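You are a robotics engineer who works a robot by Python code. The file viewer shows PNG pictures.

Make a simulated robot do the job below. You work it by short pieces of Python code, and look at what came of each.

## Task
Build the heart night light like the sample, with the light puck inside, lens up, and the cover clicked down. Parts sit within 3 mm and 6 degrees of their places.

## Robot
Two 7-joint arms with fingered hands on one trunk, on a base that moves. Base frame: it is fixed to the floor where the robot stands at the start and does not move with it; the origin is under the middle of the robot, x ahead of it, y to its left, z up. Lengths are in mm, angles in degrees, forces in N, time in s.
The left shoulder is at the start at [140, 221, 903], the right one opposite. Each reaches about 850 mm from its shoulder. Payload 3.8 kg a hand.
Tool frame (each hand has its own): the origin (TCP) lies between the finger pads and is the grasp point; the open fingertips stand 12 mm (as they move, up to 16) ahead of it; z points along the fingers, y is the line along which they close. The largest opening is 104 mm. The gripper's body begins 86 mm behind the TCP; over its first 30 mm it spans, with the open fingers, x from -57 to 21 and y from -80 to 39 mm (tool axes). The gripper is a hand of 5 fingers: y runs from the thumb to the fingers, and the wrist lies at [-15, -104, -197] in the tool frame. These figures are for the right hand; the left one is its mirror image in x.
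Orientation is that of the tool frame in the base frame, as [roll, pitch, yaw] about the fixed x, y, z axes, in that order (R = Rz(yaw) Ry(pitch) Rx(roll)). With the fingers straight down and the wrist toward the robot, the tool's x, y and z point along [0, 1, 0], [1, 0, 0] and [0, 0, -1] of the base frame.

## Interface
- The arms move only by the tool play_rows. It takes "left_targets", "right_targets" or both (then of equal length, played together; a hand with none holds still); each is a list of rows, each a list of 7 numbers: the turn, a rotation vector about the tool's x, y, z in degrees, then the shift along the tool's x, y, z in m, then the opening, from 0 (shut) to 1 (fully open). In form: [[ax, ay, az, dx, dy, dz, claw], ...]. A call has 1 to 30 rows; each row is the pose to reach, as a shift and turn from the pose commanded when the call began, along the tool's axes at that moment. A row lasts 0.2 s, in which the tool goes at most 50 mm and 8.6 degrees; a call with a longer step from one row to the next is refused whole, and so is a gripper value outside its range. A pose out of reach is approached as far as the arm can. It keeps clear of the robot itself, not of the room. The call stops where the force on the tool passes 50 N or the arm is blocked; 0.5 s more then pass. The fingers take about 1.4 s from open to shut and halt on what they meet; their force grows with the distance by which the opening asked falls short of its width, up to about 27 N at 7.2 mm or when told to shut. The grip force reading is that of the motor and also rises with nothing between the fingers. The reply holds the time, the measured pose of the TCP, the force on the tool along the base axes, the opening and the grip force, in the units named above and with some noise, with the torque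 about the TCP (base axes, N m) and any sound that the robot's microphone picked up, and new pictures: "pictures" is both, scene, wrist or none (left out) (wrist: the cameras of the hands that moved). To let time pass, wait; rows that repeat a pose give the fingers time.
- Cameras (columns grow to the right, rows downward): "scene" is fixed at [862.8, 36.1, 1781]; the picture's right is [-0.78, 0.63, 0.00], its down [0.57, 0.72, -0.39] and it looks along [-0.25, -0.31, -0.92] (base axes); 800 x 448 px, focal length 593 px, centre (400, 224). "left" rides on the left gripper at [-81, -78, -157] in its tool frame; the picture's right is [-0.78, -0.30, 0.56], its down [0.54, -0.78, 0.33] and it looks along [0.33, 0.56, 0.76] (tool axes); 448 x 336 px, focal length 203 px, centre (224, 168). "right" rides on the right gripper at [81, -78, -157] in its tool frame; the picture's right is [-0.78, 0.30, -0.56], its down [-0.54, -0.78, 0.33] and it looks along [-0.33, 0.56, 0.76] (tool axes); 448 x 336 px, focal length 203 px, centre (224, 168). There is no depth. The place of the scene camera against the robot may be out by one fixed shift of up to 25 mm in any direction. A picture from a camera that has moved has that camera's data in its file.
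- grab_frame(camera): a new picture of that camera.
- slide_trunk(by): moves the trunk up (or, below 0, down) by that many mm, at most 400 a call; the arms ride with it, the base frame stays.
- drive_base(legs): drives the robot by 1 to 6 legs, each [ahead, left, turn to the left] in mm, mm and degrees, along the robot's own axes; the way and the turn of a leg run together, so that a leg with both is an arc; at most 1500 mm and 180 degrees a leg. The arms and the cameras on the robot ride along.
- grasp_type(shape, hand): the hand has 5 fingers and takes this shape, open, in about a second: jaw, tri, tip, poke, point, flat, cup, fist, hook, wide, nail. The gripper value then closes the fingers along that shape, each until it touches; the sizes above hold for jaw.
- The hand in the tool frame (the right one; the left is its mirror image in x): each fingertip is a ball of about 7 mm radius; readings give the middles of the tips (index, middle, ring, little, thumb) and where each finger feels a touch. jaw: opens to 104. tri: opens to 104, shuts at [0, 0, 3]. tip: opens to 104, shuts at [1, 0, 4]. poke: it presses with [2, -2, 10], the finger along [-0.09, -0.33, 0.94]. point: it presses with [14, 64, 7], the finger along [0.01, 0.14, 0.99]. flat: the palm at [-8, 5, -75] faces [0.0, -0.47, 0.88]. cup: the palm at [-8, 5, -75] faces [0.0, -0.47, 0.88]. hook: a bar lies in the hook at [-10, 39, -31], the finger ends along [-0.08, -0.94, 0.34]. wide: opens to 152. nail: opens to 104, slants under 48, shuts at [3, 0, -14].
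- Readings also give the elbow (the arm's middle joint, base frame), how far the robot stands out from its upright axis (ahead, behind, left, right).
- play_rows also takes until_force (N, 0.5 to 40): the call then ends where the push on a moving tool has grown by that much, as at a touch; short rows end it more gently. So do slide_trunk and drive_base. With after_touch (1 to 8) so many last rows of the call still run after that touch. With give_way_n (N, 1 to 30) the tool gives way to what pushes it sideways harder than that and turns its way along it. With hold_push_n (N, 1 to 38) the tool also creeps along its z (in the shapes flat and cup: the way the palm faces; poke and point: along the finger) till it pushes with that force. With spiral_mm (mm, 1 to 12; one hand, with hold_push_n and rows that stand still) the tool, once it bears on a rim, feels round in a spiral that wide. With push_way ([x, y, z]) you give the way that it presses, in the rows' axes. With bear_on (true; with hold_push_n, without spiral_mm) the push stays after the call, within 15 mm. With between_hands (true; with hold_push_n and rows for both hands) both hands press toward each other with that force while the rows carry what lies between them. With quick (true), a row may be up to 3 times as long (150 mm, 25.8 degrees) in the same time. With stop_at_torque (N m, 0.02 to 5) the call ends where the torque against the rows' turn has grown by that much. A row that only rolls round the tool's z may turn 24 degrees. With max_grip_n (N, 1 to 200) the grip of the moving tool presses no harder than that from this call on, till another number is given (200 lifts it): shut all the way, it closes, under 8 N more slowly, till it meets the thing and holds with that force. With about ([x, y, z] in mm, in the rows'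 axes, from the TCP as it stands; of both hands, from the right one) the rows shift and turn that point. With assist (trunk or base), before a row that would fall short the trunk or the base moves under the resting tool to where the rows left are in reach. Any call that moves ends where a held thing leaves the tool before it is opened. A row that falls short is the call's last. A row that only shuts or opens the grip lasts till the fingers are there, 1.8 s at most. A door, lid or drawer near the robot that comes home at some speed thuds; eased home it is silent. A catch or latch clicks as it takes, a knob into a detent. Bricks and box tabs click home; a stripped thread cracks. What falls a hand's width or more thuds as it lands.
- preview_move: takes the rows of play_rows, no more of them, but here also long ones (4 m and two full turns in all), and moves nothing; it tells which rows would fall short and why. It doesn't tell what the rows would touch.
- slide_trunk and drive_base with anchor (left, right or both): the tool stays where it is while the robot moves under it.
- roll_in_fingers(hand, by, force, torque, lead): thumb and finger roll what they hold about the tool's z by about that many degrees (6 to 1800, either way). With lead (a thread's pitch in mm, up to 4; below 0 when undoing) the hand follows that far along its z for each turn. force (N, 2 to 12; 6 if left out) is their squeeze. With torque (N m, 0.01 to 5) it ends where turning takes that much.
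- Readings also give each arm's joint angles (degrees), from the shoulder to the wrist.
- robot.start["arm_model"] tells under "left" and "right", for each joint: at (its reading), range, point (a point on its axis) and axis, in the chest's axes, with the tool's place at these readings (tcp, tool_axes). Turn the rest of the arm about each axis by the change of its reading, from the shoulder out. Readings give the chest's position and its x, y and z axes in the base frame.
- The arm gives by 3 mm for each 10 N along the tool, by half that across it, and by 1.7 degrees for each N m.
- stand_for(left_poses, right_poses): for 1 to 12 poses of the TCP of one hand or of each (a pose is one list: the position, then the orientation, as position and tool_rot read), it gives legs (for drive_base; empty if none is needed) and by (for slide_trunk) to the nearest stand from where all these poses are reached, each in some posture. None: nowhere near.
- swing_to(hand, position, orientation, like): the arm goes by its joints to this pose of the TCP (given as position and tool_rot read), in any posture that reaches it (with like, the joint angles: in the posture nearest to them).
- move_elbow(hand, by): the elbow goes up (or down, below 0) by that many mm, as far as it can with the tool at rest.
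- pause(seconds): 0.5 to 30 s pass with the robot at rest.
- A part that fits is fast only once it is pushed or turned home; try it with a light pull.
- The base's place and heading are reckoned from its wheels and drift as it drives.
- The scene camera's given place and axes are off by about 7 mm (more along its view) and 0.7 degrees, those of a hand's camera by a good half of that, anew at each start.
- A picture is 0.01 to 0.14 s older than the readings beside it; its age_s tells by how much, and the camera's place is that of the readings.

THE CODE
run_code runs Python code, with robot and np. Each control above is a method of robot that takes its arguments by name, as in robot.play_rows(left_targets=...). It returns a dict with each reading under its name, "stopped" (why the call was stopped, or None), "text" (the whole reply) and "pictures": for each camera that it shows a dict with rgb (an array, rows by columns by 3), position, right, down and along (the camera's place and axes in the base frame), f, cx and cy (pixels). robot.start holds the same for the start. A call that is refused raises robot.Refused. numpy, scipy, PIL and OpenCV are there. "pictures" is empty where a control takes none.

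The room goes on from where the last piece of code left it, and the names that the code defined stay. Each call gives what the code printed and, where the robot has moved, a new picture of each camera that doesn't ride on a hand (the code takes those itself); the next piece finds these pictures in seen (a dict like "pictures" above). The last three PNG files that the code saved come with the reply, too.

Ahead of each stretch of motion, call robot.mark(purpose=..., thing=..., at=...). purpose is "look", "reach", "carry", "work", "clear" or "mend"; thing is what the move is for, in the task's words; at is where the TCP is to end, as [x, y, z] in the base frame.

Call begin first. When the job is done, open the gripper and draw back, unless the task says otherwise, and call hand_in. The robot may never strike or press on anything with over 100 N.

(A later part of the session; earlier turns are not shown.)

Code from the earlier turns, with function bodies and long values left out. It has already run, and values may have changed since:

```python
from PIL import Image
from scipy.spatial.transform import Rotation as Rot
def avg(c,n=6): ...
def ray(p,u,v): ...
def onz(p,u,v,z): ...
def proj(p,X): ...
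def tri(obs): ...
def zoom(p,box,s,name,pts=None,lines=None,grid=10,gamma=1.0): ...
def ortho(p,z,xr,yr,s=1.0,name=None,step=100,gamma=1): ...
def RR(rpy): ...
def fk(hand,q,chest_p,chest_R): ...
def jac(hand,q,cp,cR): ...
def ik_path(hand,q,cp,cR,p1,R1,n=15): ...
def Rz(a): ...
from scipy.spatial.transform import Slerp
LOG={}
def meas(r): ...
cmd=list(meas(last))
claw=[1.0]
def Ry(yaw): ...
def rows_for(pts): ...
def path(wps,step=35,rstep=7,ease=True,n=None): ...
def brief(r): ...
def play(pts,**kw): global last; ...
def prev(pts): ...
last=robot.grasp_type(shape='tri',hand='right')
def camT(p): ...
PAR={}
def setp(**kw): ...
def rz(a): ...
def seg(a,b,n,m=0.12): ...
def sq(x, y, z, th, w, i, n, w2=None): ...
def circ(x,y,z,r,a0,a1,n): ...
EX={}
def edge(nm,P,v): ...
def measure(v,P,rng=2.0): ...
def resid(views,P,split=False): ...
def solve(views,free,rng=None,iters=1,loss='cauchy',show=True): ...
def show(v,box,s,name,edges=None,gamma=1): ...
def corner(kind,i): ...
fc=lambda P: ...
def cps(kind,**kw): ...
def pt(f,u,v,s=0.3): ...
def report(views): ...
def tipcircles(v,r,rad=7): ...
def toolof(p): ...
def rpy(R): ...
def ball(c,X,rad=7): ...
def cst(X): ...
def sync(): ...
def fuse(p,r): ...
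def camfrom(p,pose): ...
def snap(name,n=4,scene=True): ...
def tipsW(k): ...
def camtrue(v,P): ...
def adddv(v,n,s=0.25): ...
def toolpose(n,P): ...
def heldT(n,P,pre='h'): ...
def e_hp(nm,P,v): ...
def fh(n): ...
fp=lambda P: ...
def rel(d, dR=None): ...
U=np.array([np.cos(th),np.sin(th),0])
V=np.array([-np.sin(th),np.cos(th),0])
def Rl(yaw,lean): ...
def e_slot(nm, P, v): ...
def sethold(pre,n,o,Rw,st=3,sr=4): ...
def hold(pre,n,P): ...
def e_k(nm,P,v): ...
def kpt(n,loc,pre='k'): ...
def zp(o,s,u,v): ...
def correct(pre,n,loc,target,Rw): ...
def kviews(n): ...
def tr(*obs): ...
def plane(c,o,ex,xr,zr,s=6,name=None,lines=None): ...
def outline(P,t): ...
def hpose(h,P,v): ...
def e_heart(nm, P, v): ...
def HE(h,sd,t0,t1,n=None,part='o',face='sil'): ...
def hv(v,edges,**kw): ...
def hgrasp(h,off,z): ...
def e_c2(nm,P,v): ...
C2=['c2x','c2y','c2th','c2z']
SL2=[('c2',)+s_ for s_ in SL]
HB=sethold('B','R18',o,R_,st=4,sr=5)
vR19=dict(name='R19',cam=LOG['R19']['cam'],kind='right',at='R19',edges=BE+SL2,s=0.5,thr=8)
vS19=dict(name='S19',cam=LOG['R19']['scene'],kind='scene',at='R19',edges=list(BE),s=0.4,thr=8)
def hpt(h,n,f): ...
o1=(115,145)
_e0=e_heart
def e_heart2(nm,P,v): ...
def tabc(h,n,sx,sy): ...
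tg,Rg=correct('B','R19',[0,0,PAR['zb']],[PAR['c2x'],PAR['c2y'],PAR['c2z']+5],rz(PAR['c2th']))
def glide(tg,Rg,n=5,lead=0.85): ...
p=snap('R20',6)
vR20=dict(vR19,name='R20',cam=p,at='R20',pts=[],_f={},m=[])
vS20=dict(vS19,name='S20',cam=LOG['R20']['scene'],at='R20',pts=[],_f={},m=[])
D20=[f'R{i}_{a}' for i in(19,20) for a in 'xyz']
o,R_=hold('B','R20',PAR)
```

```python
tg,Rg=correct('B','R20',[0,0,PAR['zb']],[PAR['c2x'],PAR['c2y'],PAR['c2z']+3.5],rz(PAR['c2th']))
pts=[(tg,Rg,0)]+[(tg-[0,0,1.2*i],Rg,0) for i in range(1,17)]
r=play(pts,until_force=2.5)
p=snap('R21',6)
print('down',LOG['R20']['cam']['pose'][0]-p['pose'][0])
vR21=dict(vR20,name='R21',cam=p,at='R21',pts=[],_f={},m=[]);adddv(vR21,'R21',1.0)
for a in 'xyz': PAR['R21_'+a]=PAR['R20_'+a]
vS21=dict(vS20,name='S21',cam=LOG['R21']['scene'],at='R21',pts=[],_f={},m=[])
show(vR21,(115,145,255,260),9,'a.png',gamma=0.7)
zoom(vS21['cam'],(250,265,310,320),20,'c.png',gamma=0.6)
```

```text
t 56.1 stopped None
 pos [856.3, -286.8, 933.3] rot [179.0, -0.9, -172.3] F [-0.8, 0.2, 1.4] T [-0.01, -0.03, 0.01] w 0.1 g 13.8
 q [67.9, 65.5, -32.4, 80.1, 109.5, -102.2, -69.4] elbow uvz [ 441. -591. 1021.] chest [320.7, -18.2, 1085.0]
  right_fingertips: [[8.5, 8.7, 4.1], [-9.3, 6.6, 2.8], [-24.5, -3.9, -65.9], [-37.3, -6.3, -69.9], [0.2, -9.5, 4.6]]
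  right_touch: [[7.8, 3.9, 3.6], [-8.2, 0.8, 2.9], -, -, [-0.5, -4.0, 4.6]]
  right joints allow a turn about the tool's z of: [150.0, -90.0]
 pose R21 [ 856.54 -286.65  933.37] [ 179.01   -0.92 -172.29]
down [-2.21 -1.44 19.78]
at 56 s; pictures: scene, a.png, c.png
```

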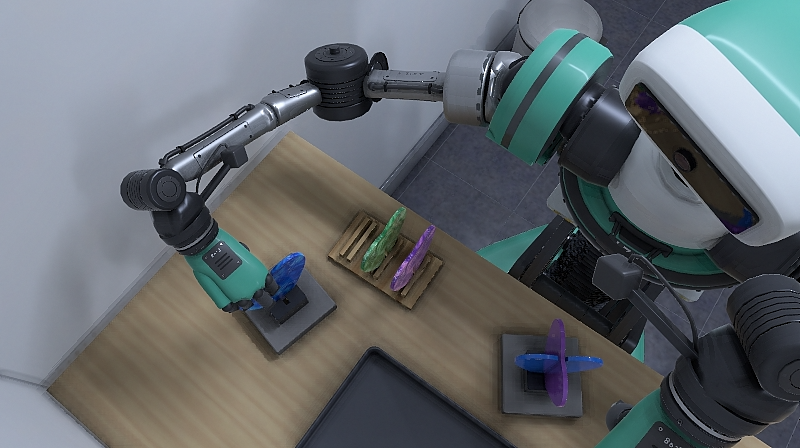

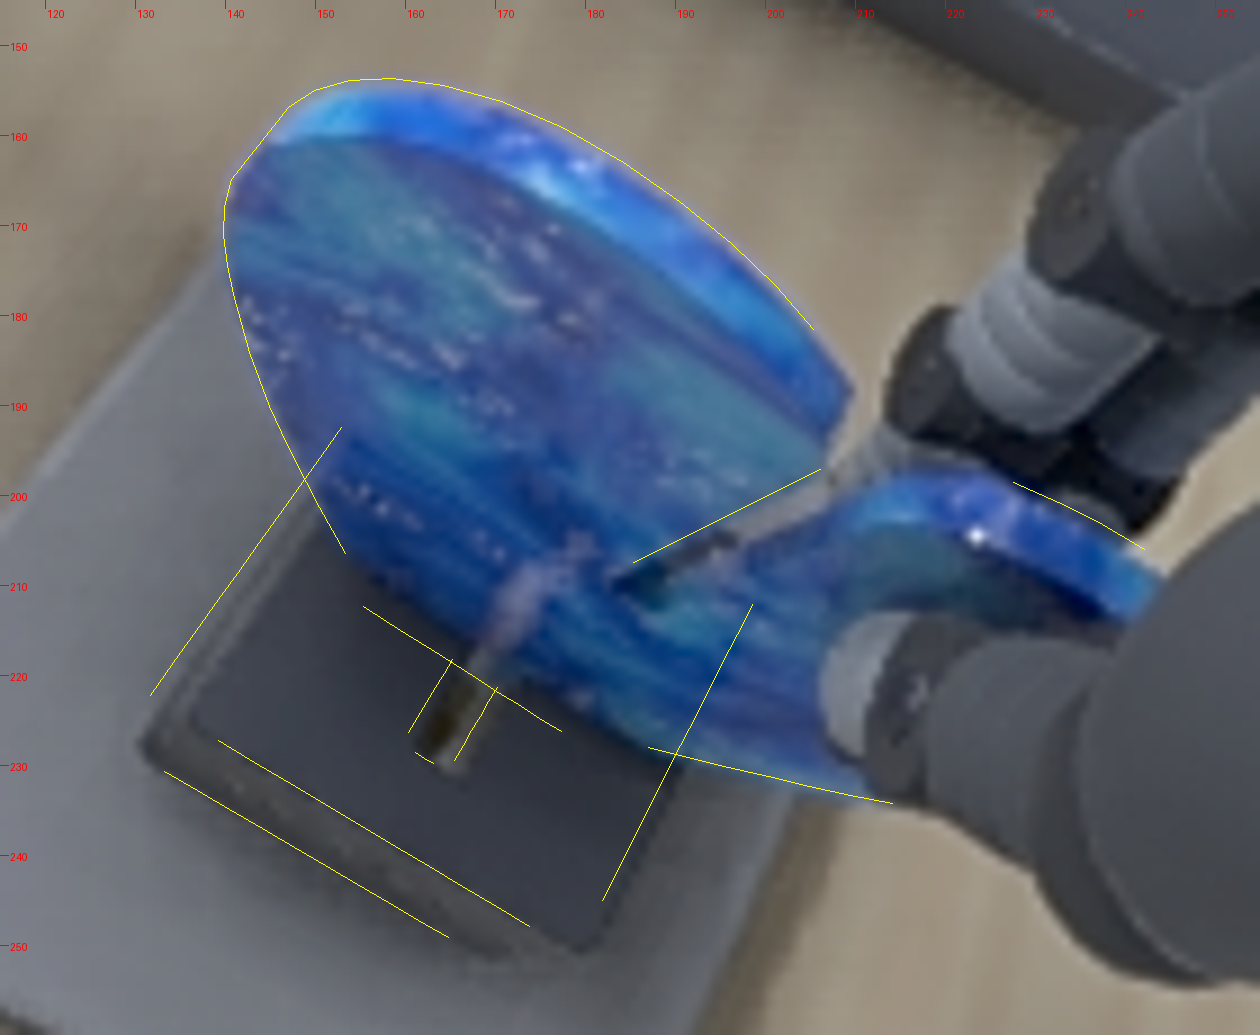

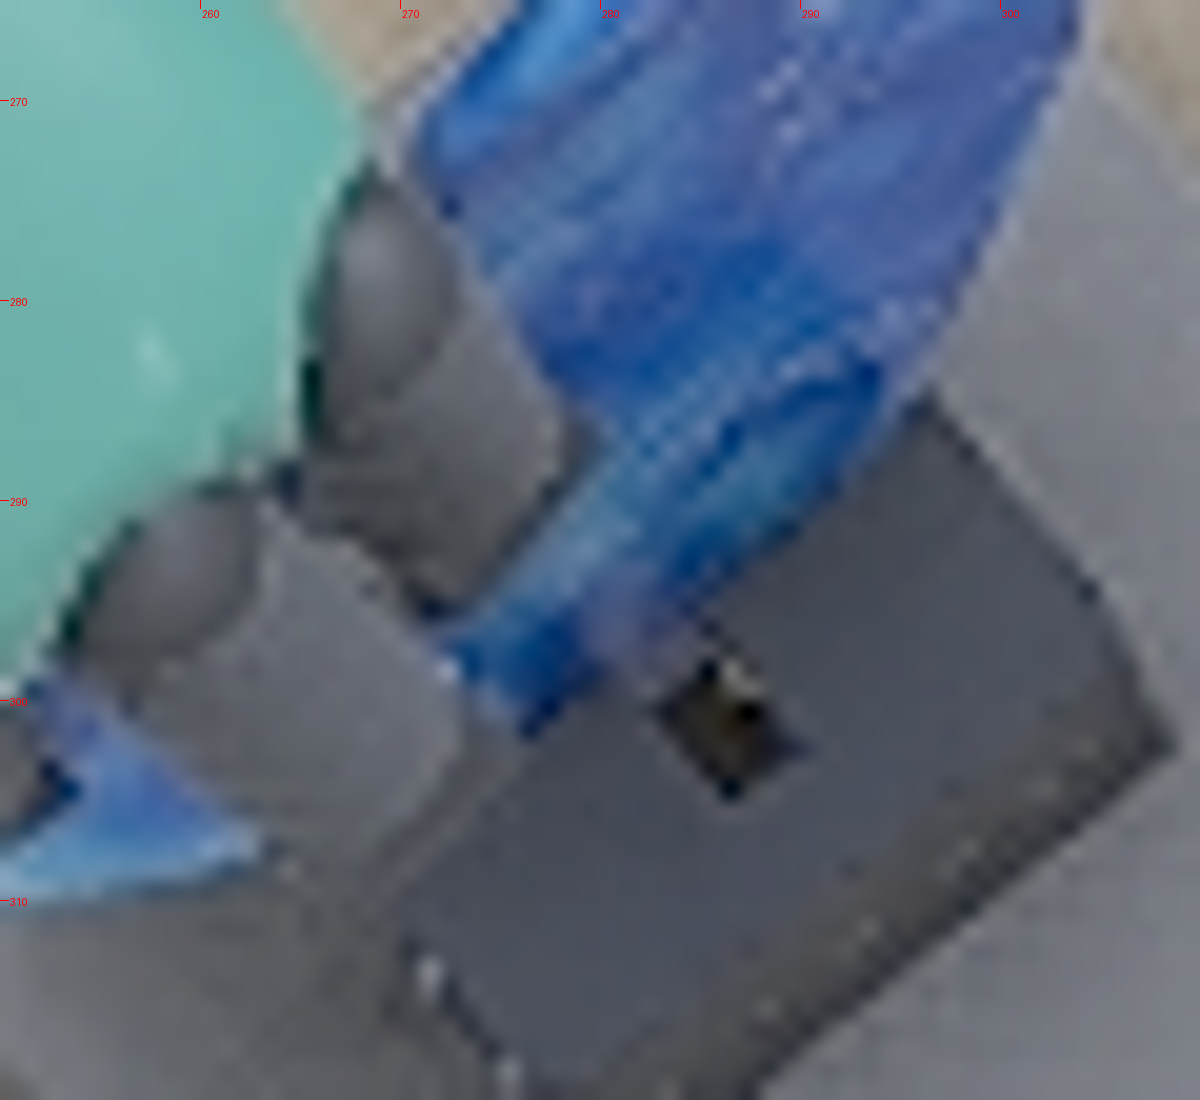

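```python
robot.mark(purpose='work',thing='blue heart',at=[856,-287,932])
p0=cmd[0].copy();Rg=cmd[1].copy()
r=play([(p0-[0,0,1.0*i],Rg,0) for i in range(1,6)],until_force=5)
p=snap('R22',6)
print('down',LOG['R21']['cam']['pose'][0]-p['pose'][0])
vR22=dict(vR20,name='R22',cam=p,at='R22',pts=[],_f={},m=[]);adddv(vR22,'R22',1.0)
for a in 'xyz': PAR['R22_'+a]=PAR['R20_'+a]
show(vR22,(115,145,255,260),9,'a.png',gamma=0.7)
```

```text
t 57.6 stopped stopped in row 5 (right hand): the force on the tool changed by as much as was asked; the commanded pose now lies on the row's line, as far along as the tool got
 pos [856.7, -286.9, 933.4] rot [179.0, -1.0, -172.3] F [-0.2, -0.8, 1.6] T [0.01, 0.0, 0.02] w 0.1 g 13.7
 q [68.0, 65.3, -32.4, 79.9, 109.4, -102.4, -69.4] elbow uvz [ 441. -591. 1021.] chest [320.7, -18.2, 1084.9]
  right_fingertips: [[8.2, 6.8, 3.4], [-9.3, 6.6, 2.8], [-24.5, -3.9, -65.9], [-37.3, -6.3, -69.9], [0.2, -9.5, 4.6]]
  right_touch: [[8.7, 3.5, 4.0], [-7.7, 1.3, 3.3], -, -, [-1.3, -4.3, 4.2]]
  right joints allow a turn about the tool's z of: [150.0, -90.0]
  stopped in row 5 (right hand): the force on the tool changed by as much as was asked; the commanded pose now lies on the row's line, as far along as the tool got
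 pose R22 [ 856.94 -286.76  933.47] [ 179.02   -0.98 -172.29]
down [-0.41  0.11 -0.11]
at 58 s; pictures: scene, a.png
```

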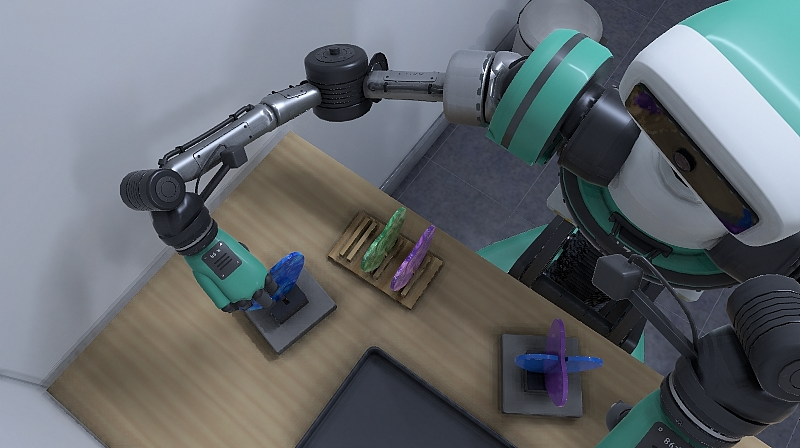

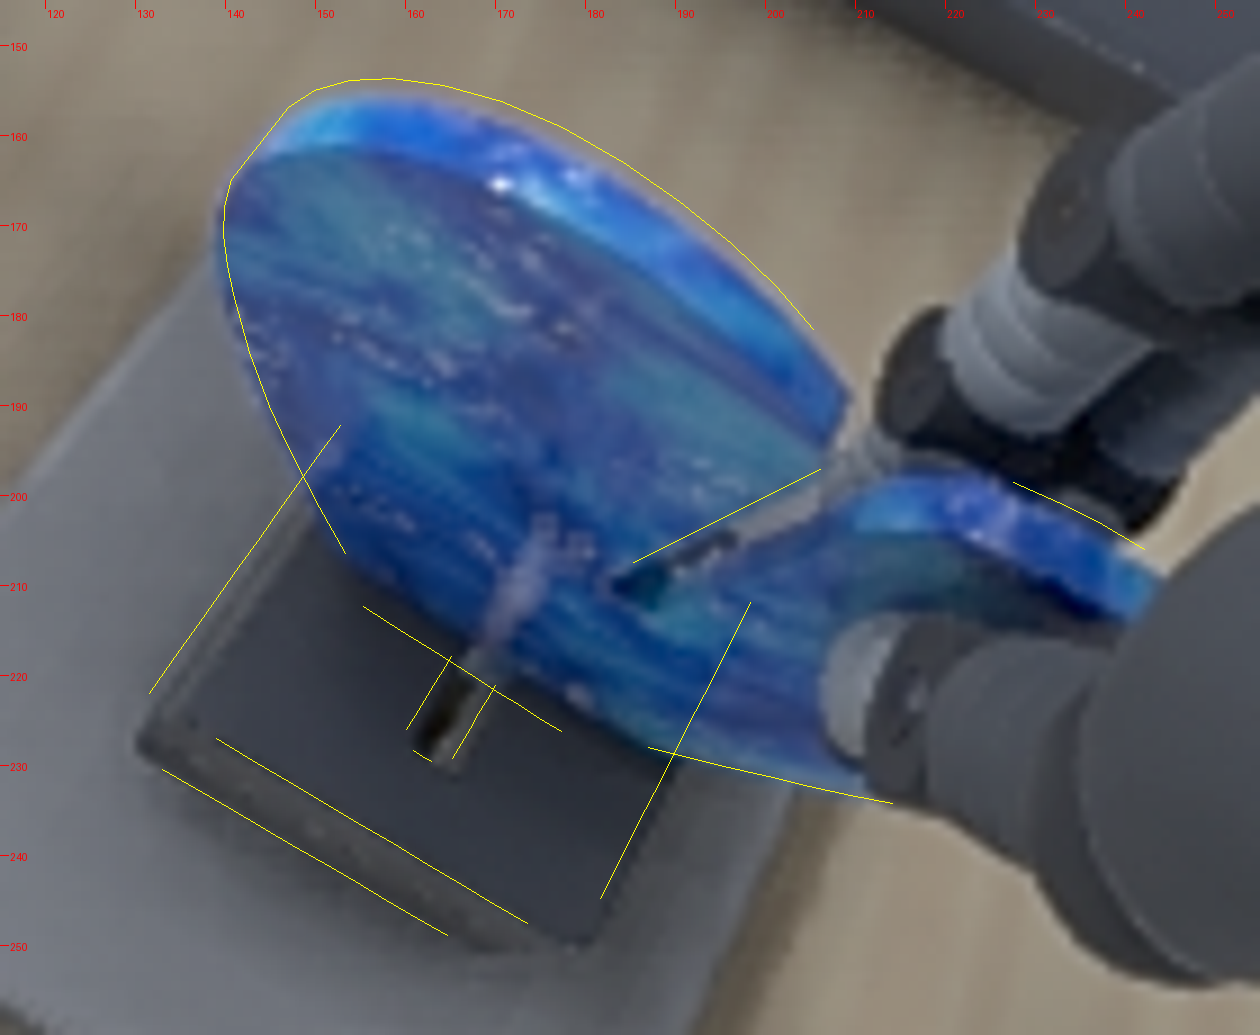

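```python
cmd[:]=LOG['R22']['cam']['pose']
p0=cmd[0].copy();Rg=cmd[1].copy()
Gp,Rgp=hgrasp('pu',30.5,901.5);Gp=Gp+Rgp@[0,1.5,0]
robot.mark(purpose='clear',thing='blue heart',at=list(p0+[0,0,50]))
r=play([(p0,Rg,0.22)])
P1=path([(p0+[0,0,25],Rg,0.23),(p0+[-4,2,52],Rg,0.23),([790,-245,1000],Ry(191),0.23),(Gp+[25,-10,80],Ry(196),0.23),(Gp+[0,0,52],Rgp,0.23)],step=24)
print(len(P1));prev(P1)
robot.mark(purpose='reach',thing='purple heart',at=list(Gp))
r=play(P1)
p=snap('R23',6)
vR23=dict(name='R23',cam=p,kind='right',at='R23',edges=[HE('pu',1,0.0,0.95),HE('pu',-1,0.0,1)],s=0.5,thr=8);adddv(vR23,'R23',1.2)
show(vR23,(0,0,448,336),3,'a.png')
zoom(LOG['R23']['scene'],(205,210,345,360),7,'c.png',gamma=0.6)
```

```text
t 59.3 stopped None
 pos [856.4, -287.3, 933.3] rot [179.0, -1.0, -172.3] F [-0.1, 0.0, -0.5] T [0.04, 0.0, -0.04] w 23.9 g 0.2
 q [67.9, 65.3, -32.4, 80.0, 109.4, -102.3, -69.5] elbow uvz [ 441. -591. 1021.] chest [320.8, -18.3, 1085.0]
  right_mean force: [-0.2, 0.01, 0.42]
  right_fingertips: [[8.1, 19.9, 3.7], [-8.7, 18.0, 4.5], [-24.9, -8.1, -56.4], [-35.9, -8.2, -62.2], [0.3, -20.5, 2.9]]
  right joints allow a turn about the tool's z of: [150.0, -90.0]
15
every row is in reach
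right fingertips at the last pose, as now bent (base frame): [[658.0, -168.0, 949.0], [675.0, -164.0, 949.0], [698.0, -184.0, 1009.0], [708.0, -181.0, 1015.0], [678.0, -203.0, 950.0]]
t 62.8 stopped None
 pos [671.8, -184.1, 953.5] rot [179.8, -0.2, -162.7] F [-0.5, -0.1, -0.5] T [0.0, 0.01, 0.01] w 23.6 g 0.0
 q [53.2, 93.3, -27.3, 128.3, 131.6, -78.6, -58.4] elbow uvz [ 331. -618. 1096.] chest [320.6, -18.3, 1085.5]
  right_fingertips: [[8.1, 19.9, 3.7], [-8.7, 18.0, 4.5], [-25.0, -6.7, -55.1], [-35.9, -8.2, -62.2], [0.3, -20.5, 2.9]]
  right joints allow a turn about the tool's z of: [40.0, -140.0]
 pose R23 [ 671.95 -184.02  953.56] [ 179.84   -0.18 -162.66]
at 63 s; pictures: scene, a.png, c.png
```

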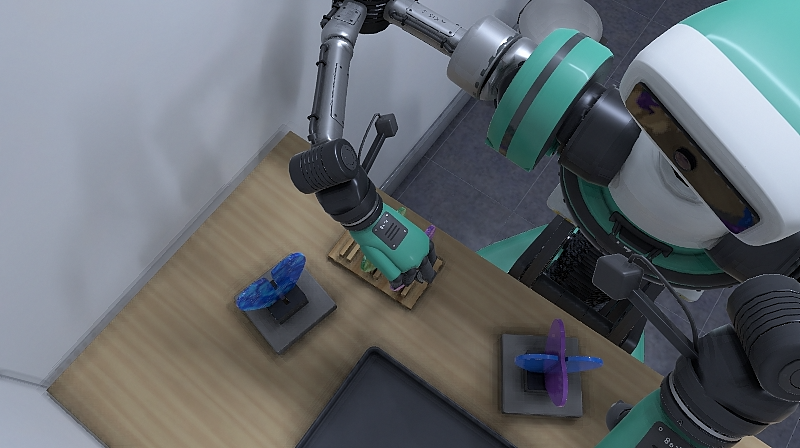

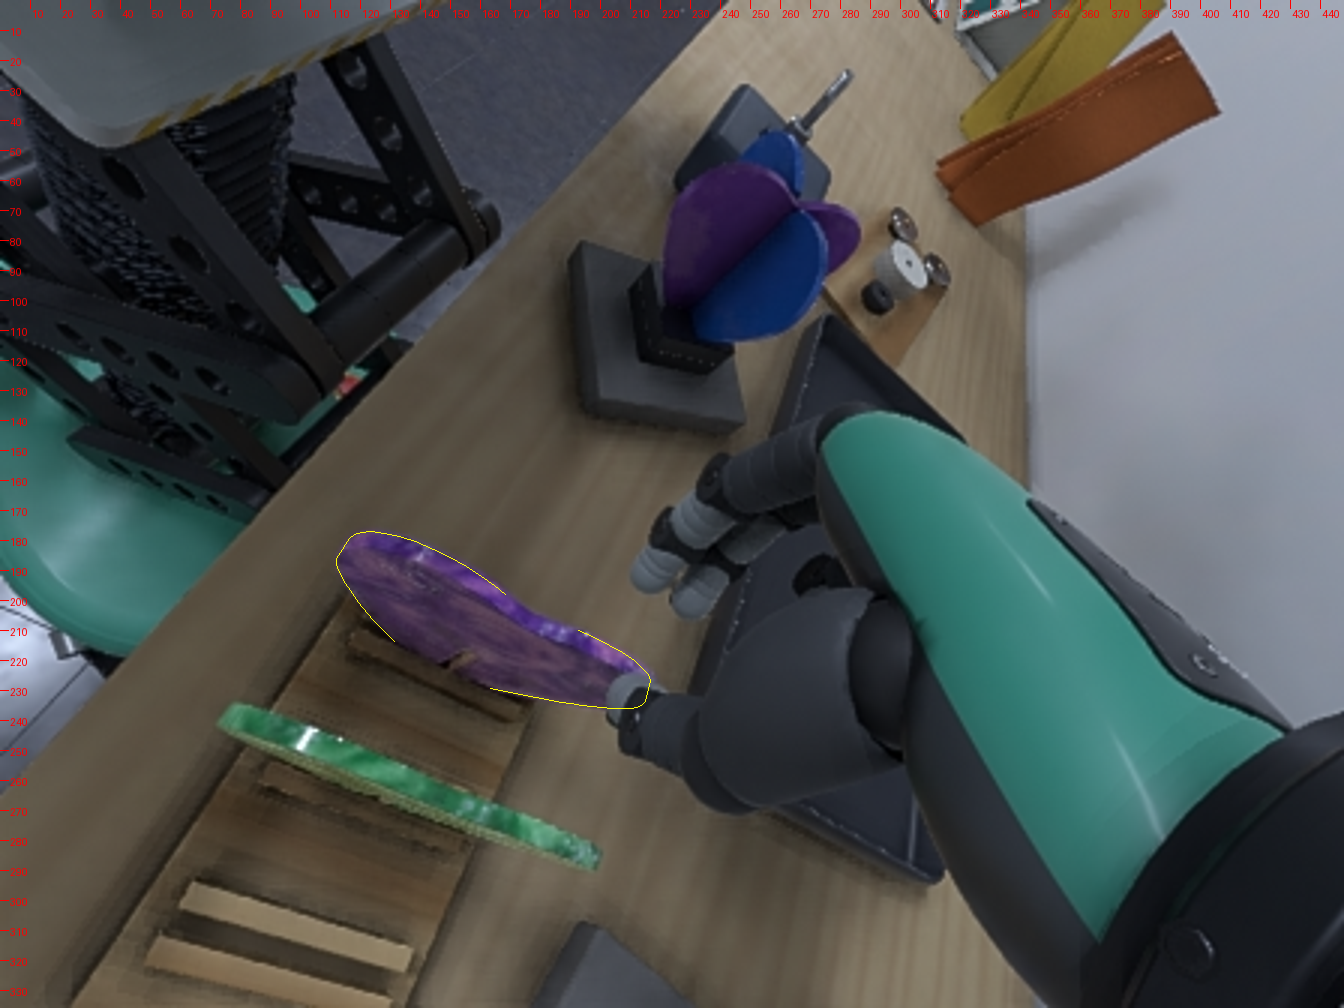

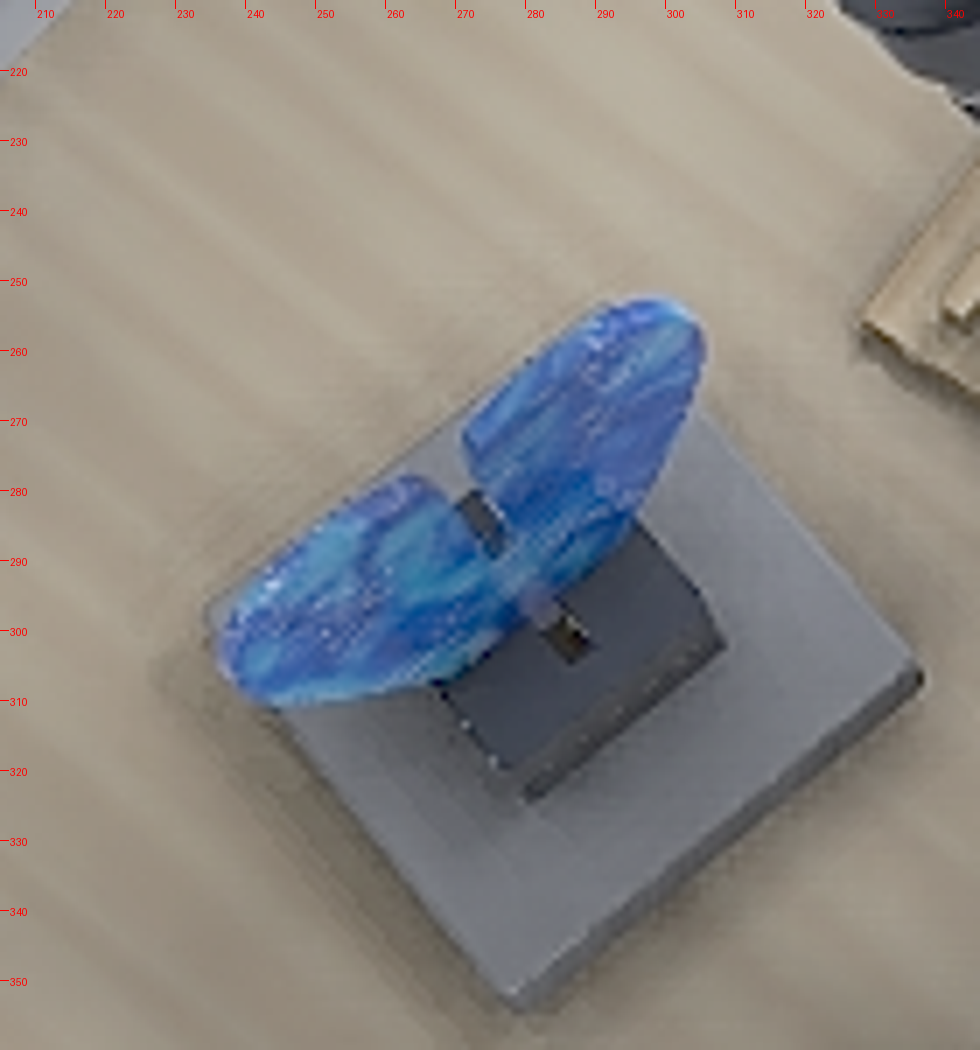

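```python
vR23['edges']=[HE('pu',1,0.0,0.3),HE('pu',1,0.75,1),HE('pu',-1,0.0,1)];vR23['_f']={}
solve([vR23],['R23_x','R23_y','R23_z'],rng=2,iters=3);report([vR23])
p_,R_=toolpose('R23',PAR);d=Gp-p_;print('move',d,'in heart axes',rz(PAR['puc']).T@d)
d[2]=-52.5
tg=cmd[0]+d;Rg=cmd[1].copy()
r=play(path([(cmd[0]+[d[0],d[1],-20],Rg,0.22),(tg,Rg,0.22)],step=11)+[(tg,Rg,0.0)],max_grip_n=15)
p=snap('R24',6)
vR24=dict(name='R24',cam=p,kind='right',at='R24',edges=[HE('pu',1,0.0,0.15),HE('pu',1,0.8,1),HE('pu',-1,0.0,1)],s=0.5,thr=10);adddv(vR24,'R24',1.2)
for a in 'xyz': PAR['R24_'+a]=PAR['R23_'+a]
show(vR24,(90,130,290,290),6,'a.png',gamma=0.7)
```

```text
R23_x=-0.44±0.25  R23_y=0.03±0.28  R23_z=-1.12±0.85
R23 Hpuo10.00.38sil:+0.10/0.55(8); Hpuo10.7517sil:-0.14/0.23(7); Hpuo-10.0128sil:+0.10/0.58(27)
move [  1.41  -0.39 -50.95] in heart axes [  1.23  -0.79 -50.95]
t 66.1 stopped None
 pos [672.8, -183.3, 900.7] rot [179.7, -0.2, -162.7] F [0.4, 0.1, -0.4] T [0.02, 0.07, 0.01] w 1.0 g 14.7
 q [48.5, 95.2, -33.2, 129.7, 127.8, -70.9, -64.0] elbow uvz [ 327. -615. 1101.] chest [320.6, -18.2, 1085.5]
  right_fingertips: [[8.5, 6.2, 3.1], [-9.4, 5.9, 4.9], [-24.8, -6.7, -60.1], [-36.0, -6.4, -66.0], [-0.6, -9.2, 3.3]]
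  right_touch: [[8.4, 2.2, 3.8], [-9.3, 2.6, 4.3], -, -, [0.8, -4.6, 2.2]]
  right joints allow a turn about the tool's z of: [40.0, -150.0]
 pose R24 [ 672.85 -183.46  900.51] [ 179.78   -0.26 -162.7 ]
at 66 s; pictures: scene, a.png
```

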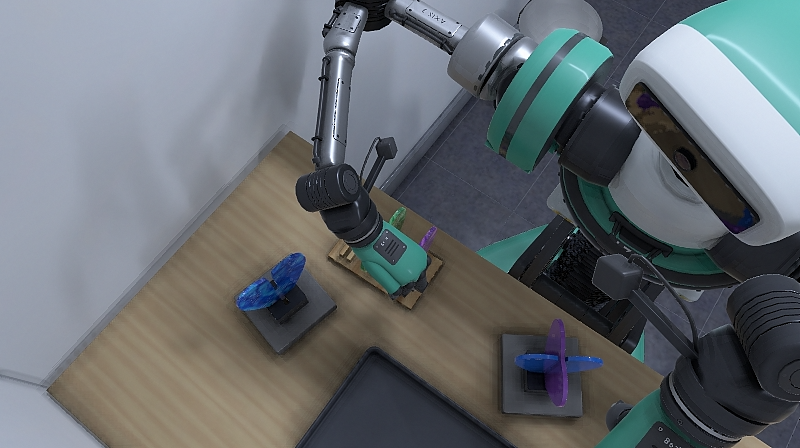

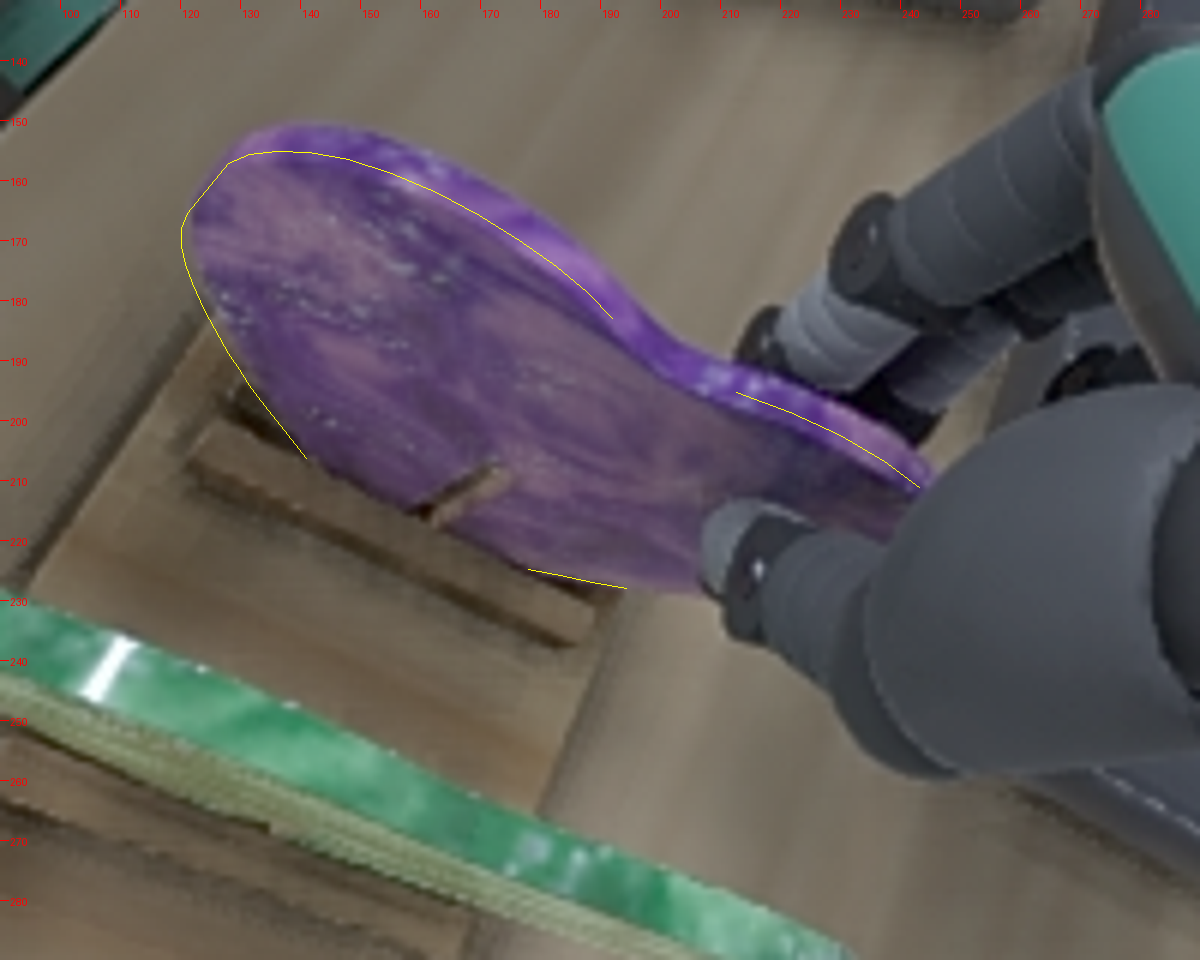

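```python
setp(b2x=(PAR['c2x'],0.5),b2y=(PAR['c2y'],0.4),b2z=(840,1.5),b2a=(0,2),b2b=(0,1),b2c=(PAR['c2th'],1));B2=['b2'+a for a in 'xyzabc']
vS23=dict(name='S23',cam=LOG['R23']['scene'],kind='scene',edges=[HE('b2',1,0.05,0.97),HE('b2',-1,0.05,0.97),HE('b2',1,70,105,6,'slot'),HE('b2',-1,70,105,6,'slot')],s=0.4,thr=8)
solve([vS23],B2,rng=2,iters=3);report([vS23])
show(vS23,(225,240,320,325),12,'c.png',gamma=0.7)
o,R_=hpose('pu',PAR,None)
HPu=sethold('P','R24',o,R_,st=8,sr=10);print([round(PAR[k],1) for k in HPu])
Rw=rz(PAR['c2th']-90)
tg,Rg=correct('P','R24',[0,0,PAR['zb']],[PAR['c2x'],PAR['c2y'],976],Rw);print(tg,rpy(Rg))
Rg=Ry(90+PAR['c2th']+3)
p0=cmd[0].copy();R0_=cmd[1].copy()
P1=path([(p0+[0,0,24],R0_,0),(p0+[2,0,55],R0_,0),([700,-188,1012],Ry(180),0),([765,-232,1072],Ry(140),0),(tg+[-14,14,10],Ry(104),0),(tg,Rg,0)],step=27,rstep=7.0)
print(len(P1));prev(P1)
cp=np.array(last['chest position']);cR=np.array(last['chest axes']).T
q=last['right_joint angles']
for p_,R_,c_ in P1[::3]+[P1[-1],(tg-[0,0,65],Rg,0),(tg-[0,0,133],Rg,0)]:
    q,e,pts_,_=ik_path('right',q,cp,cR,p_,R_,3);print(np.round(q),round(e,1),[np.round([x@U,x@V,x[2]]) for x in pts_[3:6:2]])
```

```text
b2x=836.38±0.42  b2y=-287.43±0.32  b2z=839.72±1.08  b2a=-0.51±0.24  b2b=0.26±0.29  b2c=2.40±0.20
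S23 Hb2o10.050.9725sil:-0.05/0.54(23); Hb2o-10.050.9725sil:-0.02/0.58(25); Hb2slot1701056sil:-0.03/0.18(6); Hb2slot-1701056sil:-0.31/0.65(6)
[29.9, -3.0, 96.3, 0.0, 0.0, 0.0]
[ 842.06 -319.23 1070.63] [-180.    -0.2   92.3]
21
every row is in reach
right fingertips at the last pose, as now bent (base frame): [[846.0, -311.0, 1066.0], [847.0, -329.0, 1066.0], [836.0, -345.0, 1130.0], [837.0, -356.0, 1136.0], [832.0, -320.0, 1067.0]]
[ 50.  95. -32. 129. 129. -73. -63.] 0.0 [array([ 327., -620., 1100.]), array([ 617., -464., 1111.])]
[ 54.  93. -26. 127. 131. -79. -55.] 0.0 [array([ 333., -620., 1095.]), array([ 616., -466., 1164.])]
[ 58.  90. -19. 124. 127. -81. -35.] 0.0 [array([ 339., -620., 1090.]), array([ 608., -477., 1216.])]
[ 62.  88. -16. 120. 118. -84. -16.] 0.0 [array([ 346., -620., 1086.]), array([ 599., -491., 1253.])]
[ 65.  86. -15. 118. 107. -86.   0.] 0.0 [array([ 351., -620., 1083.]), array([ 596., -504., 1271.])]
[ 66.  86. -16. 114.  96. -89.  13.] 0.0 [array([ 353., -620., 1083.]), array([ 600., -520., 1276.])]
[ 69.  83. -18. 111.  84. -94.  23.] 0.0 [array([ 367., -618., 1075.]), array([ 611., -530., 1278.])]
[ 69.  83. -19. 111.  79. -94.  29.] 0.0 [array([ 368., -618., 1074.]), array([ 619., -531., 1268.])]
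[ 57.  98. -25. 117.  85. -73.  32.] 0.0 [array([ 313., -618., 1115.]), array([ 619., -531., 1203.])]
[ 54. 103. -36. 121.  81. -59.  36.] 0.0 [array([ 300., -615., 1129.]), array([ 619., -531., 1135.])]
at 66 s; pictures: scene, c.png
```

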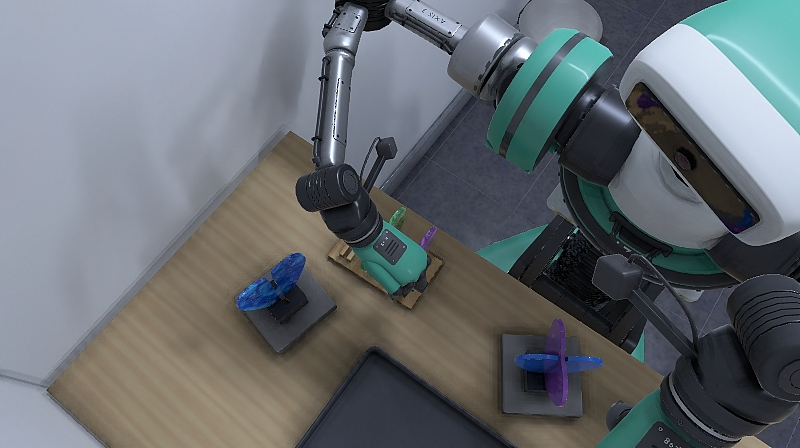

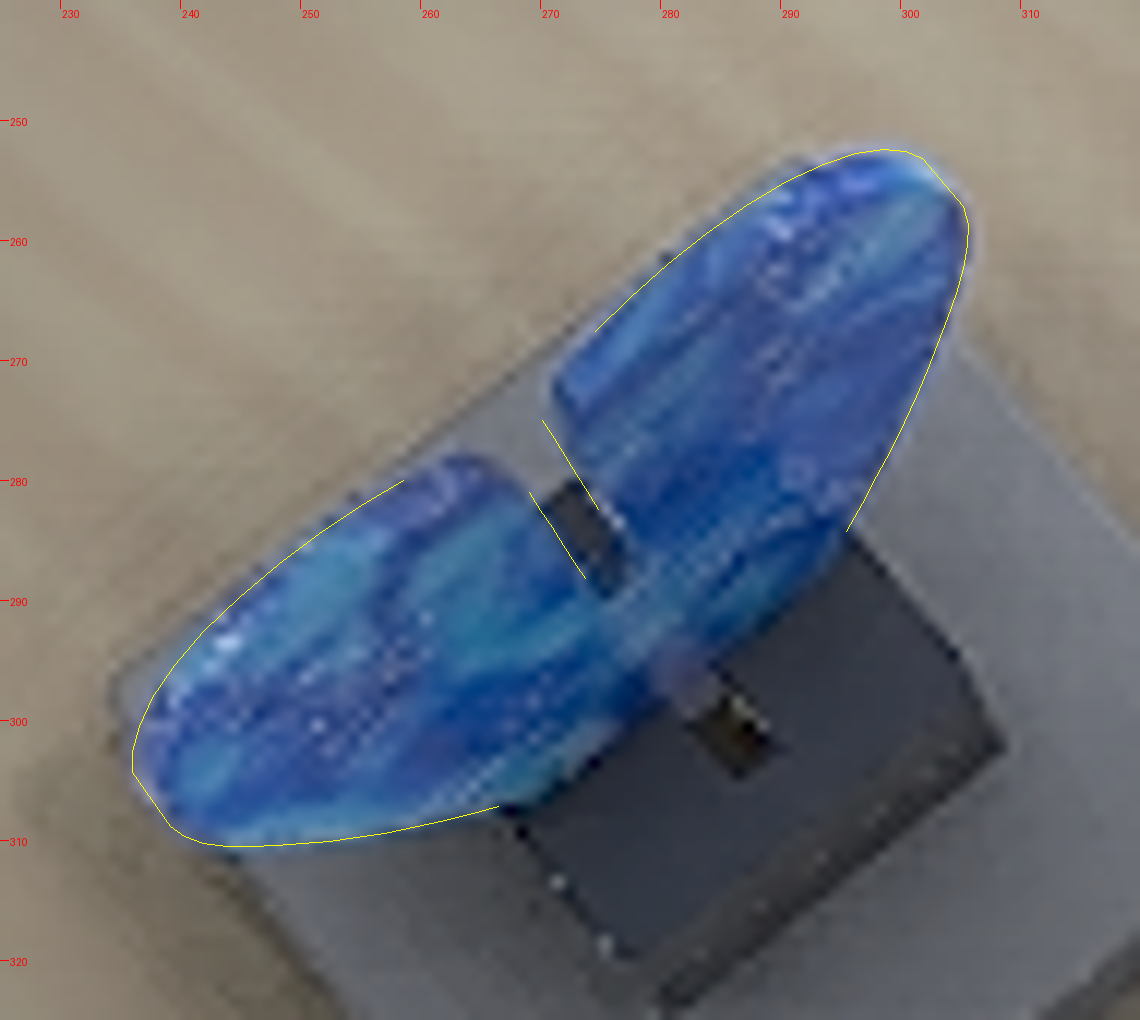

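```python
robot.mark(purpose='carry',thing='purple heart',at=list(tg-[0,0,133]))
r=play(P1)
p=snap('R25',6)
Image.fromarray((255*(p['rgb']/255.)**0.7).astype(np.uint8)).resize((1344,1008),Image.BICUBIC).save('a.png')
zoom(LOG['R25']['scene'],(180,195,340,360),7,'c.png',gamma=0.6)
```

```text
t 71.0 stopped None
 pos [839.6, -320.1, 1069.0] rot [179.9, 0.0, 95.0] F [-0.2, 0.6, -0.6] T [-0.01, -0.02, -0.01] w 1.5 g 14.9
 q [66.8, 83.1, -17.7, 111.1, 79.5, -93.6, 28.7] elbow uvz [ 365. -619. 1070.] chest [320.5, -18.3, 1085.5]
  right_fingertips: [[9.1, 6.3, 3.7], [-8.4, 5.4, 2.9], [-25.1, -4.2, -66.5], [-36.1, -4.8, -70.5], [-0.6, -9.2, 3.3]]
  right_touch: [[9.4, 0.9, 4.0], [-9.1, 1.8, 3.0], -, -, [-0.3, -3.7, 2.9]]
  right joints allow a turn about the tool's z of: [40.0, -90.0]
 pose R25 [ 839.72 -320.05 1069.11] [179.94  -0.    95.02]
at 71 s; pictures: scene, a.png, c.png
```

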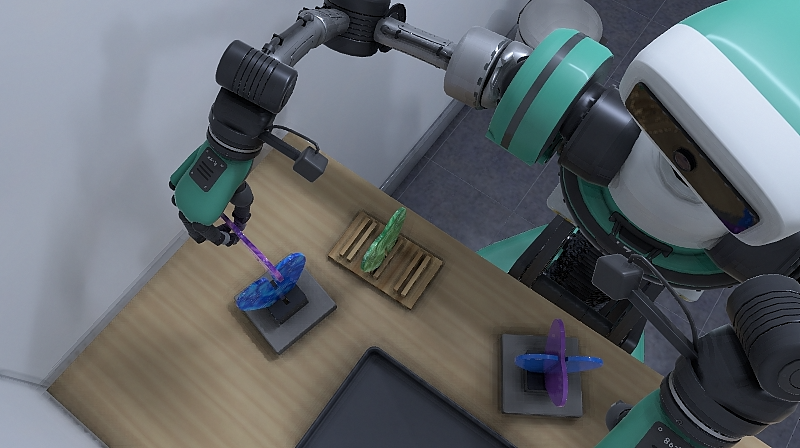

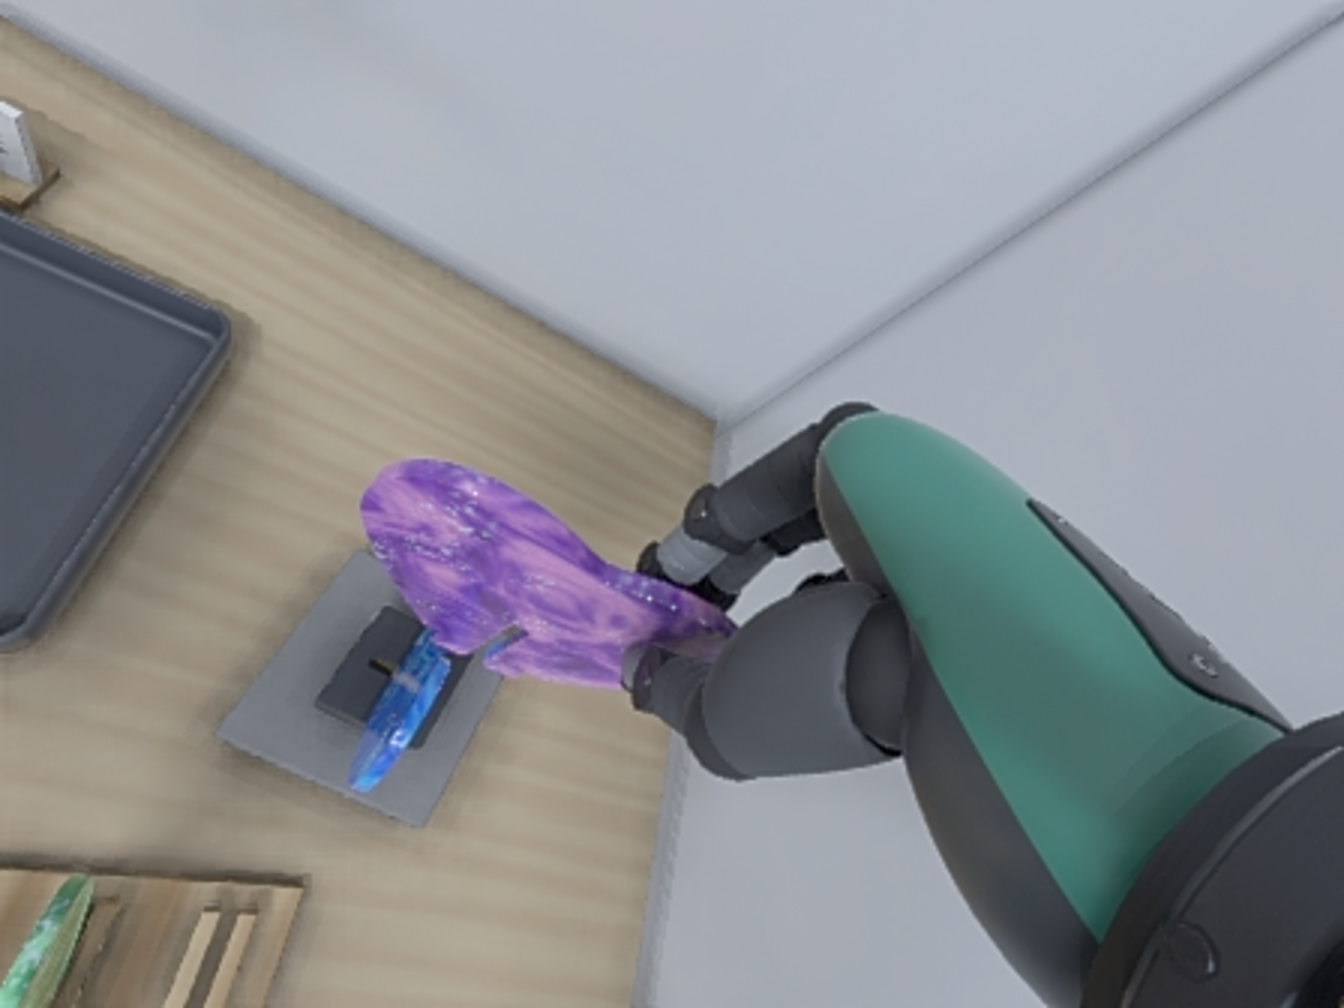

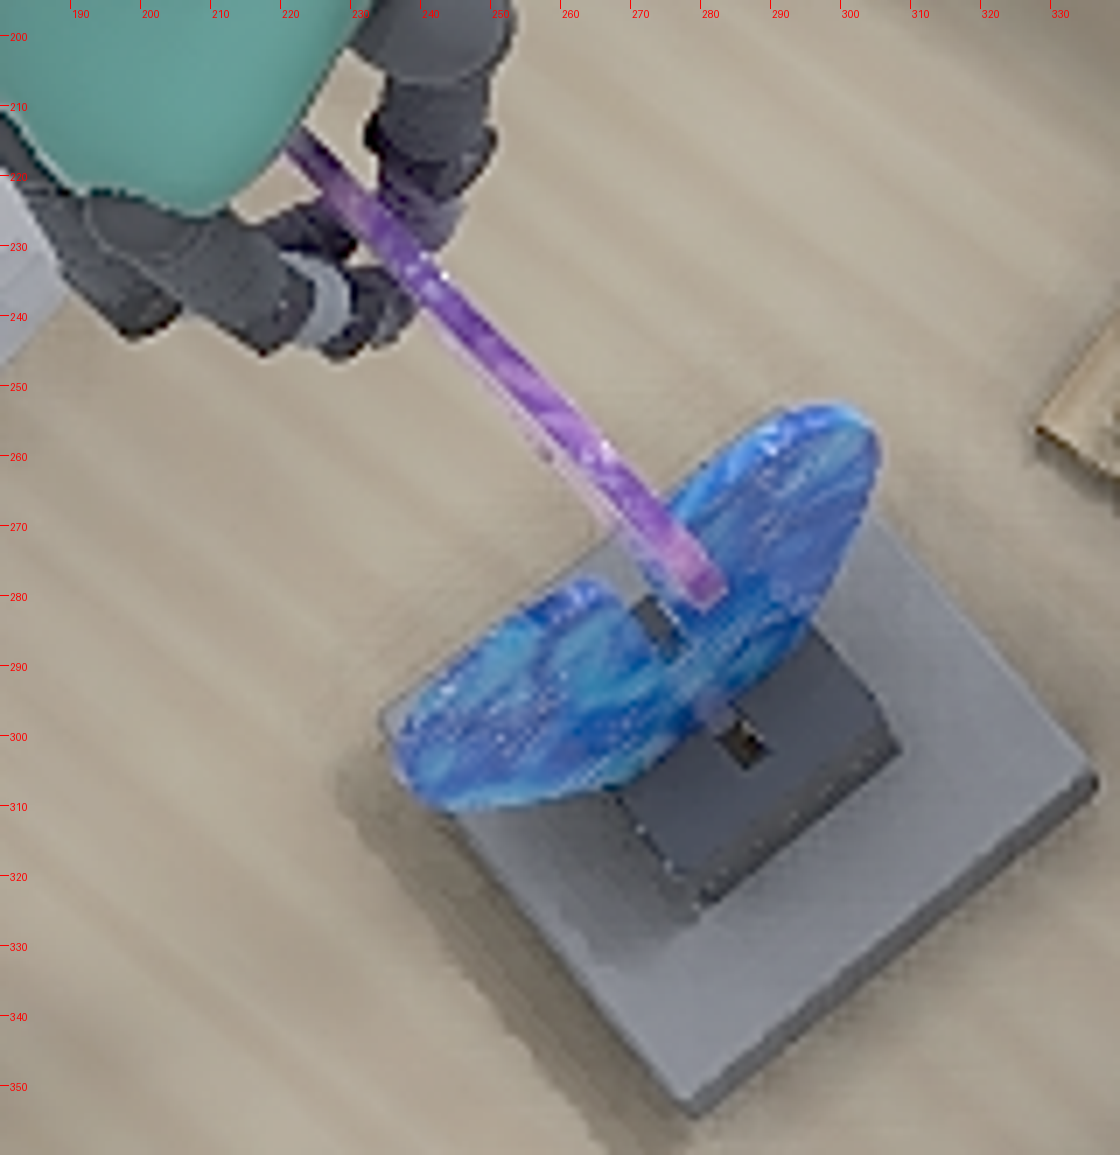

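```python
PE=[HE('P',1,0.0,0.3),HE('P',-1,0.0,1),HE('P',1,0.85,1),HE('P',1,7,16,4,'bot'),HE('P',-1,7,16,4,'bot'),HE('P',-1,20,56,8,'slot','near'),HE('P',1,20,56,8,'slot','sil')]
vR25=dict(name='R25',cam=LOG['R25']['cam'],kind='right',at='R25',edges=PE+[HE('b2',-1,0.1,0.97),('c2','covb',1),('c2','covb',2),('baseb',1),('base',3)],s=0.5,thr=8);adddv(vR25,'R25',1.0)
vS25=dict(name='S25',cam=LOG['R25']['scene'],kind='scene',at='R25',edges=[HE('P',-1,0.5,1,face=-1),HE('P',1,0.8,1,face=-1),HE('P',-1,0.0,0.5,face=1),HE('P',1,0.6,1,face=1)],s=0.4,thr=8)
show(vR25,(65,145,255,285),7,'a.png',gamma=0.7)
zoom(vR25['cam'],(100,180,200,270),13,'b.png',gamma=0.7)
show(vS25,(210,205,300,300),12,'c.png',gamma=0.7)
```

```text
at 71 s; pictures: a.png, b.png, c.png
```

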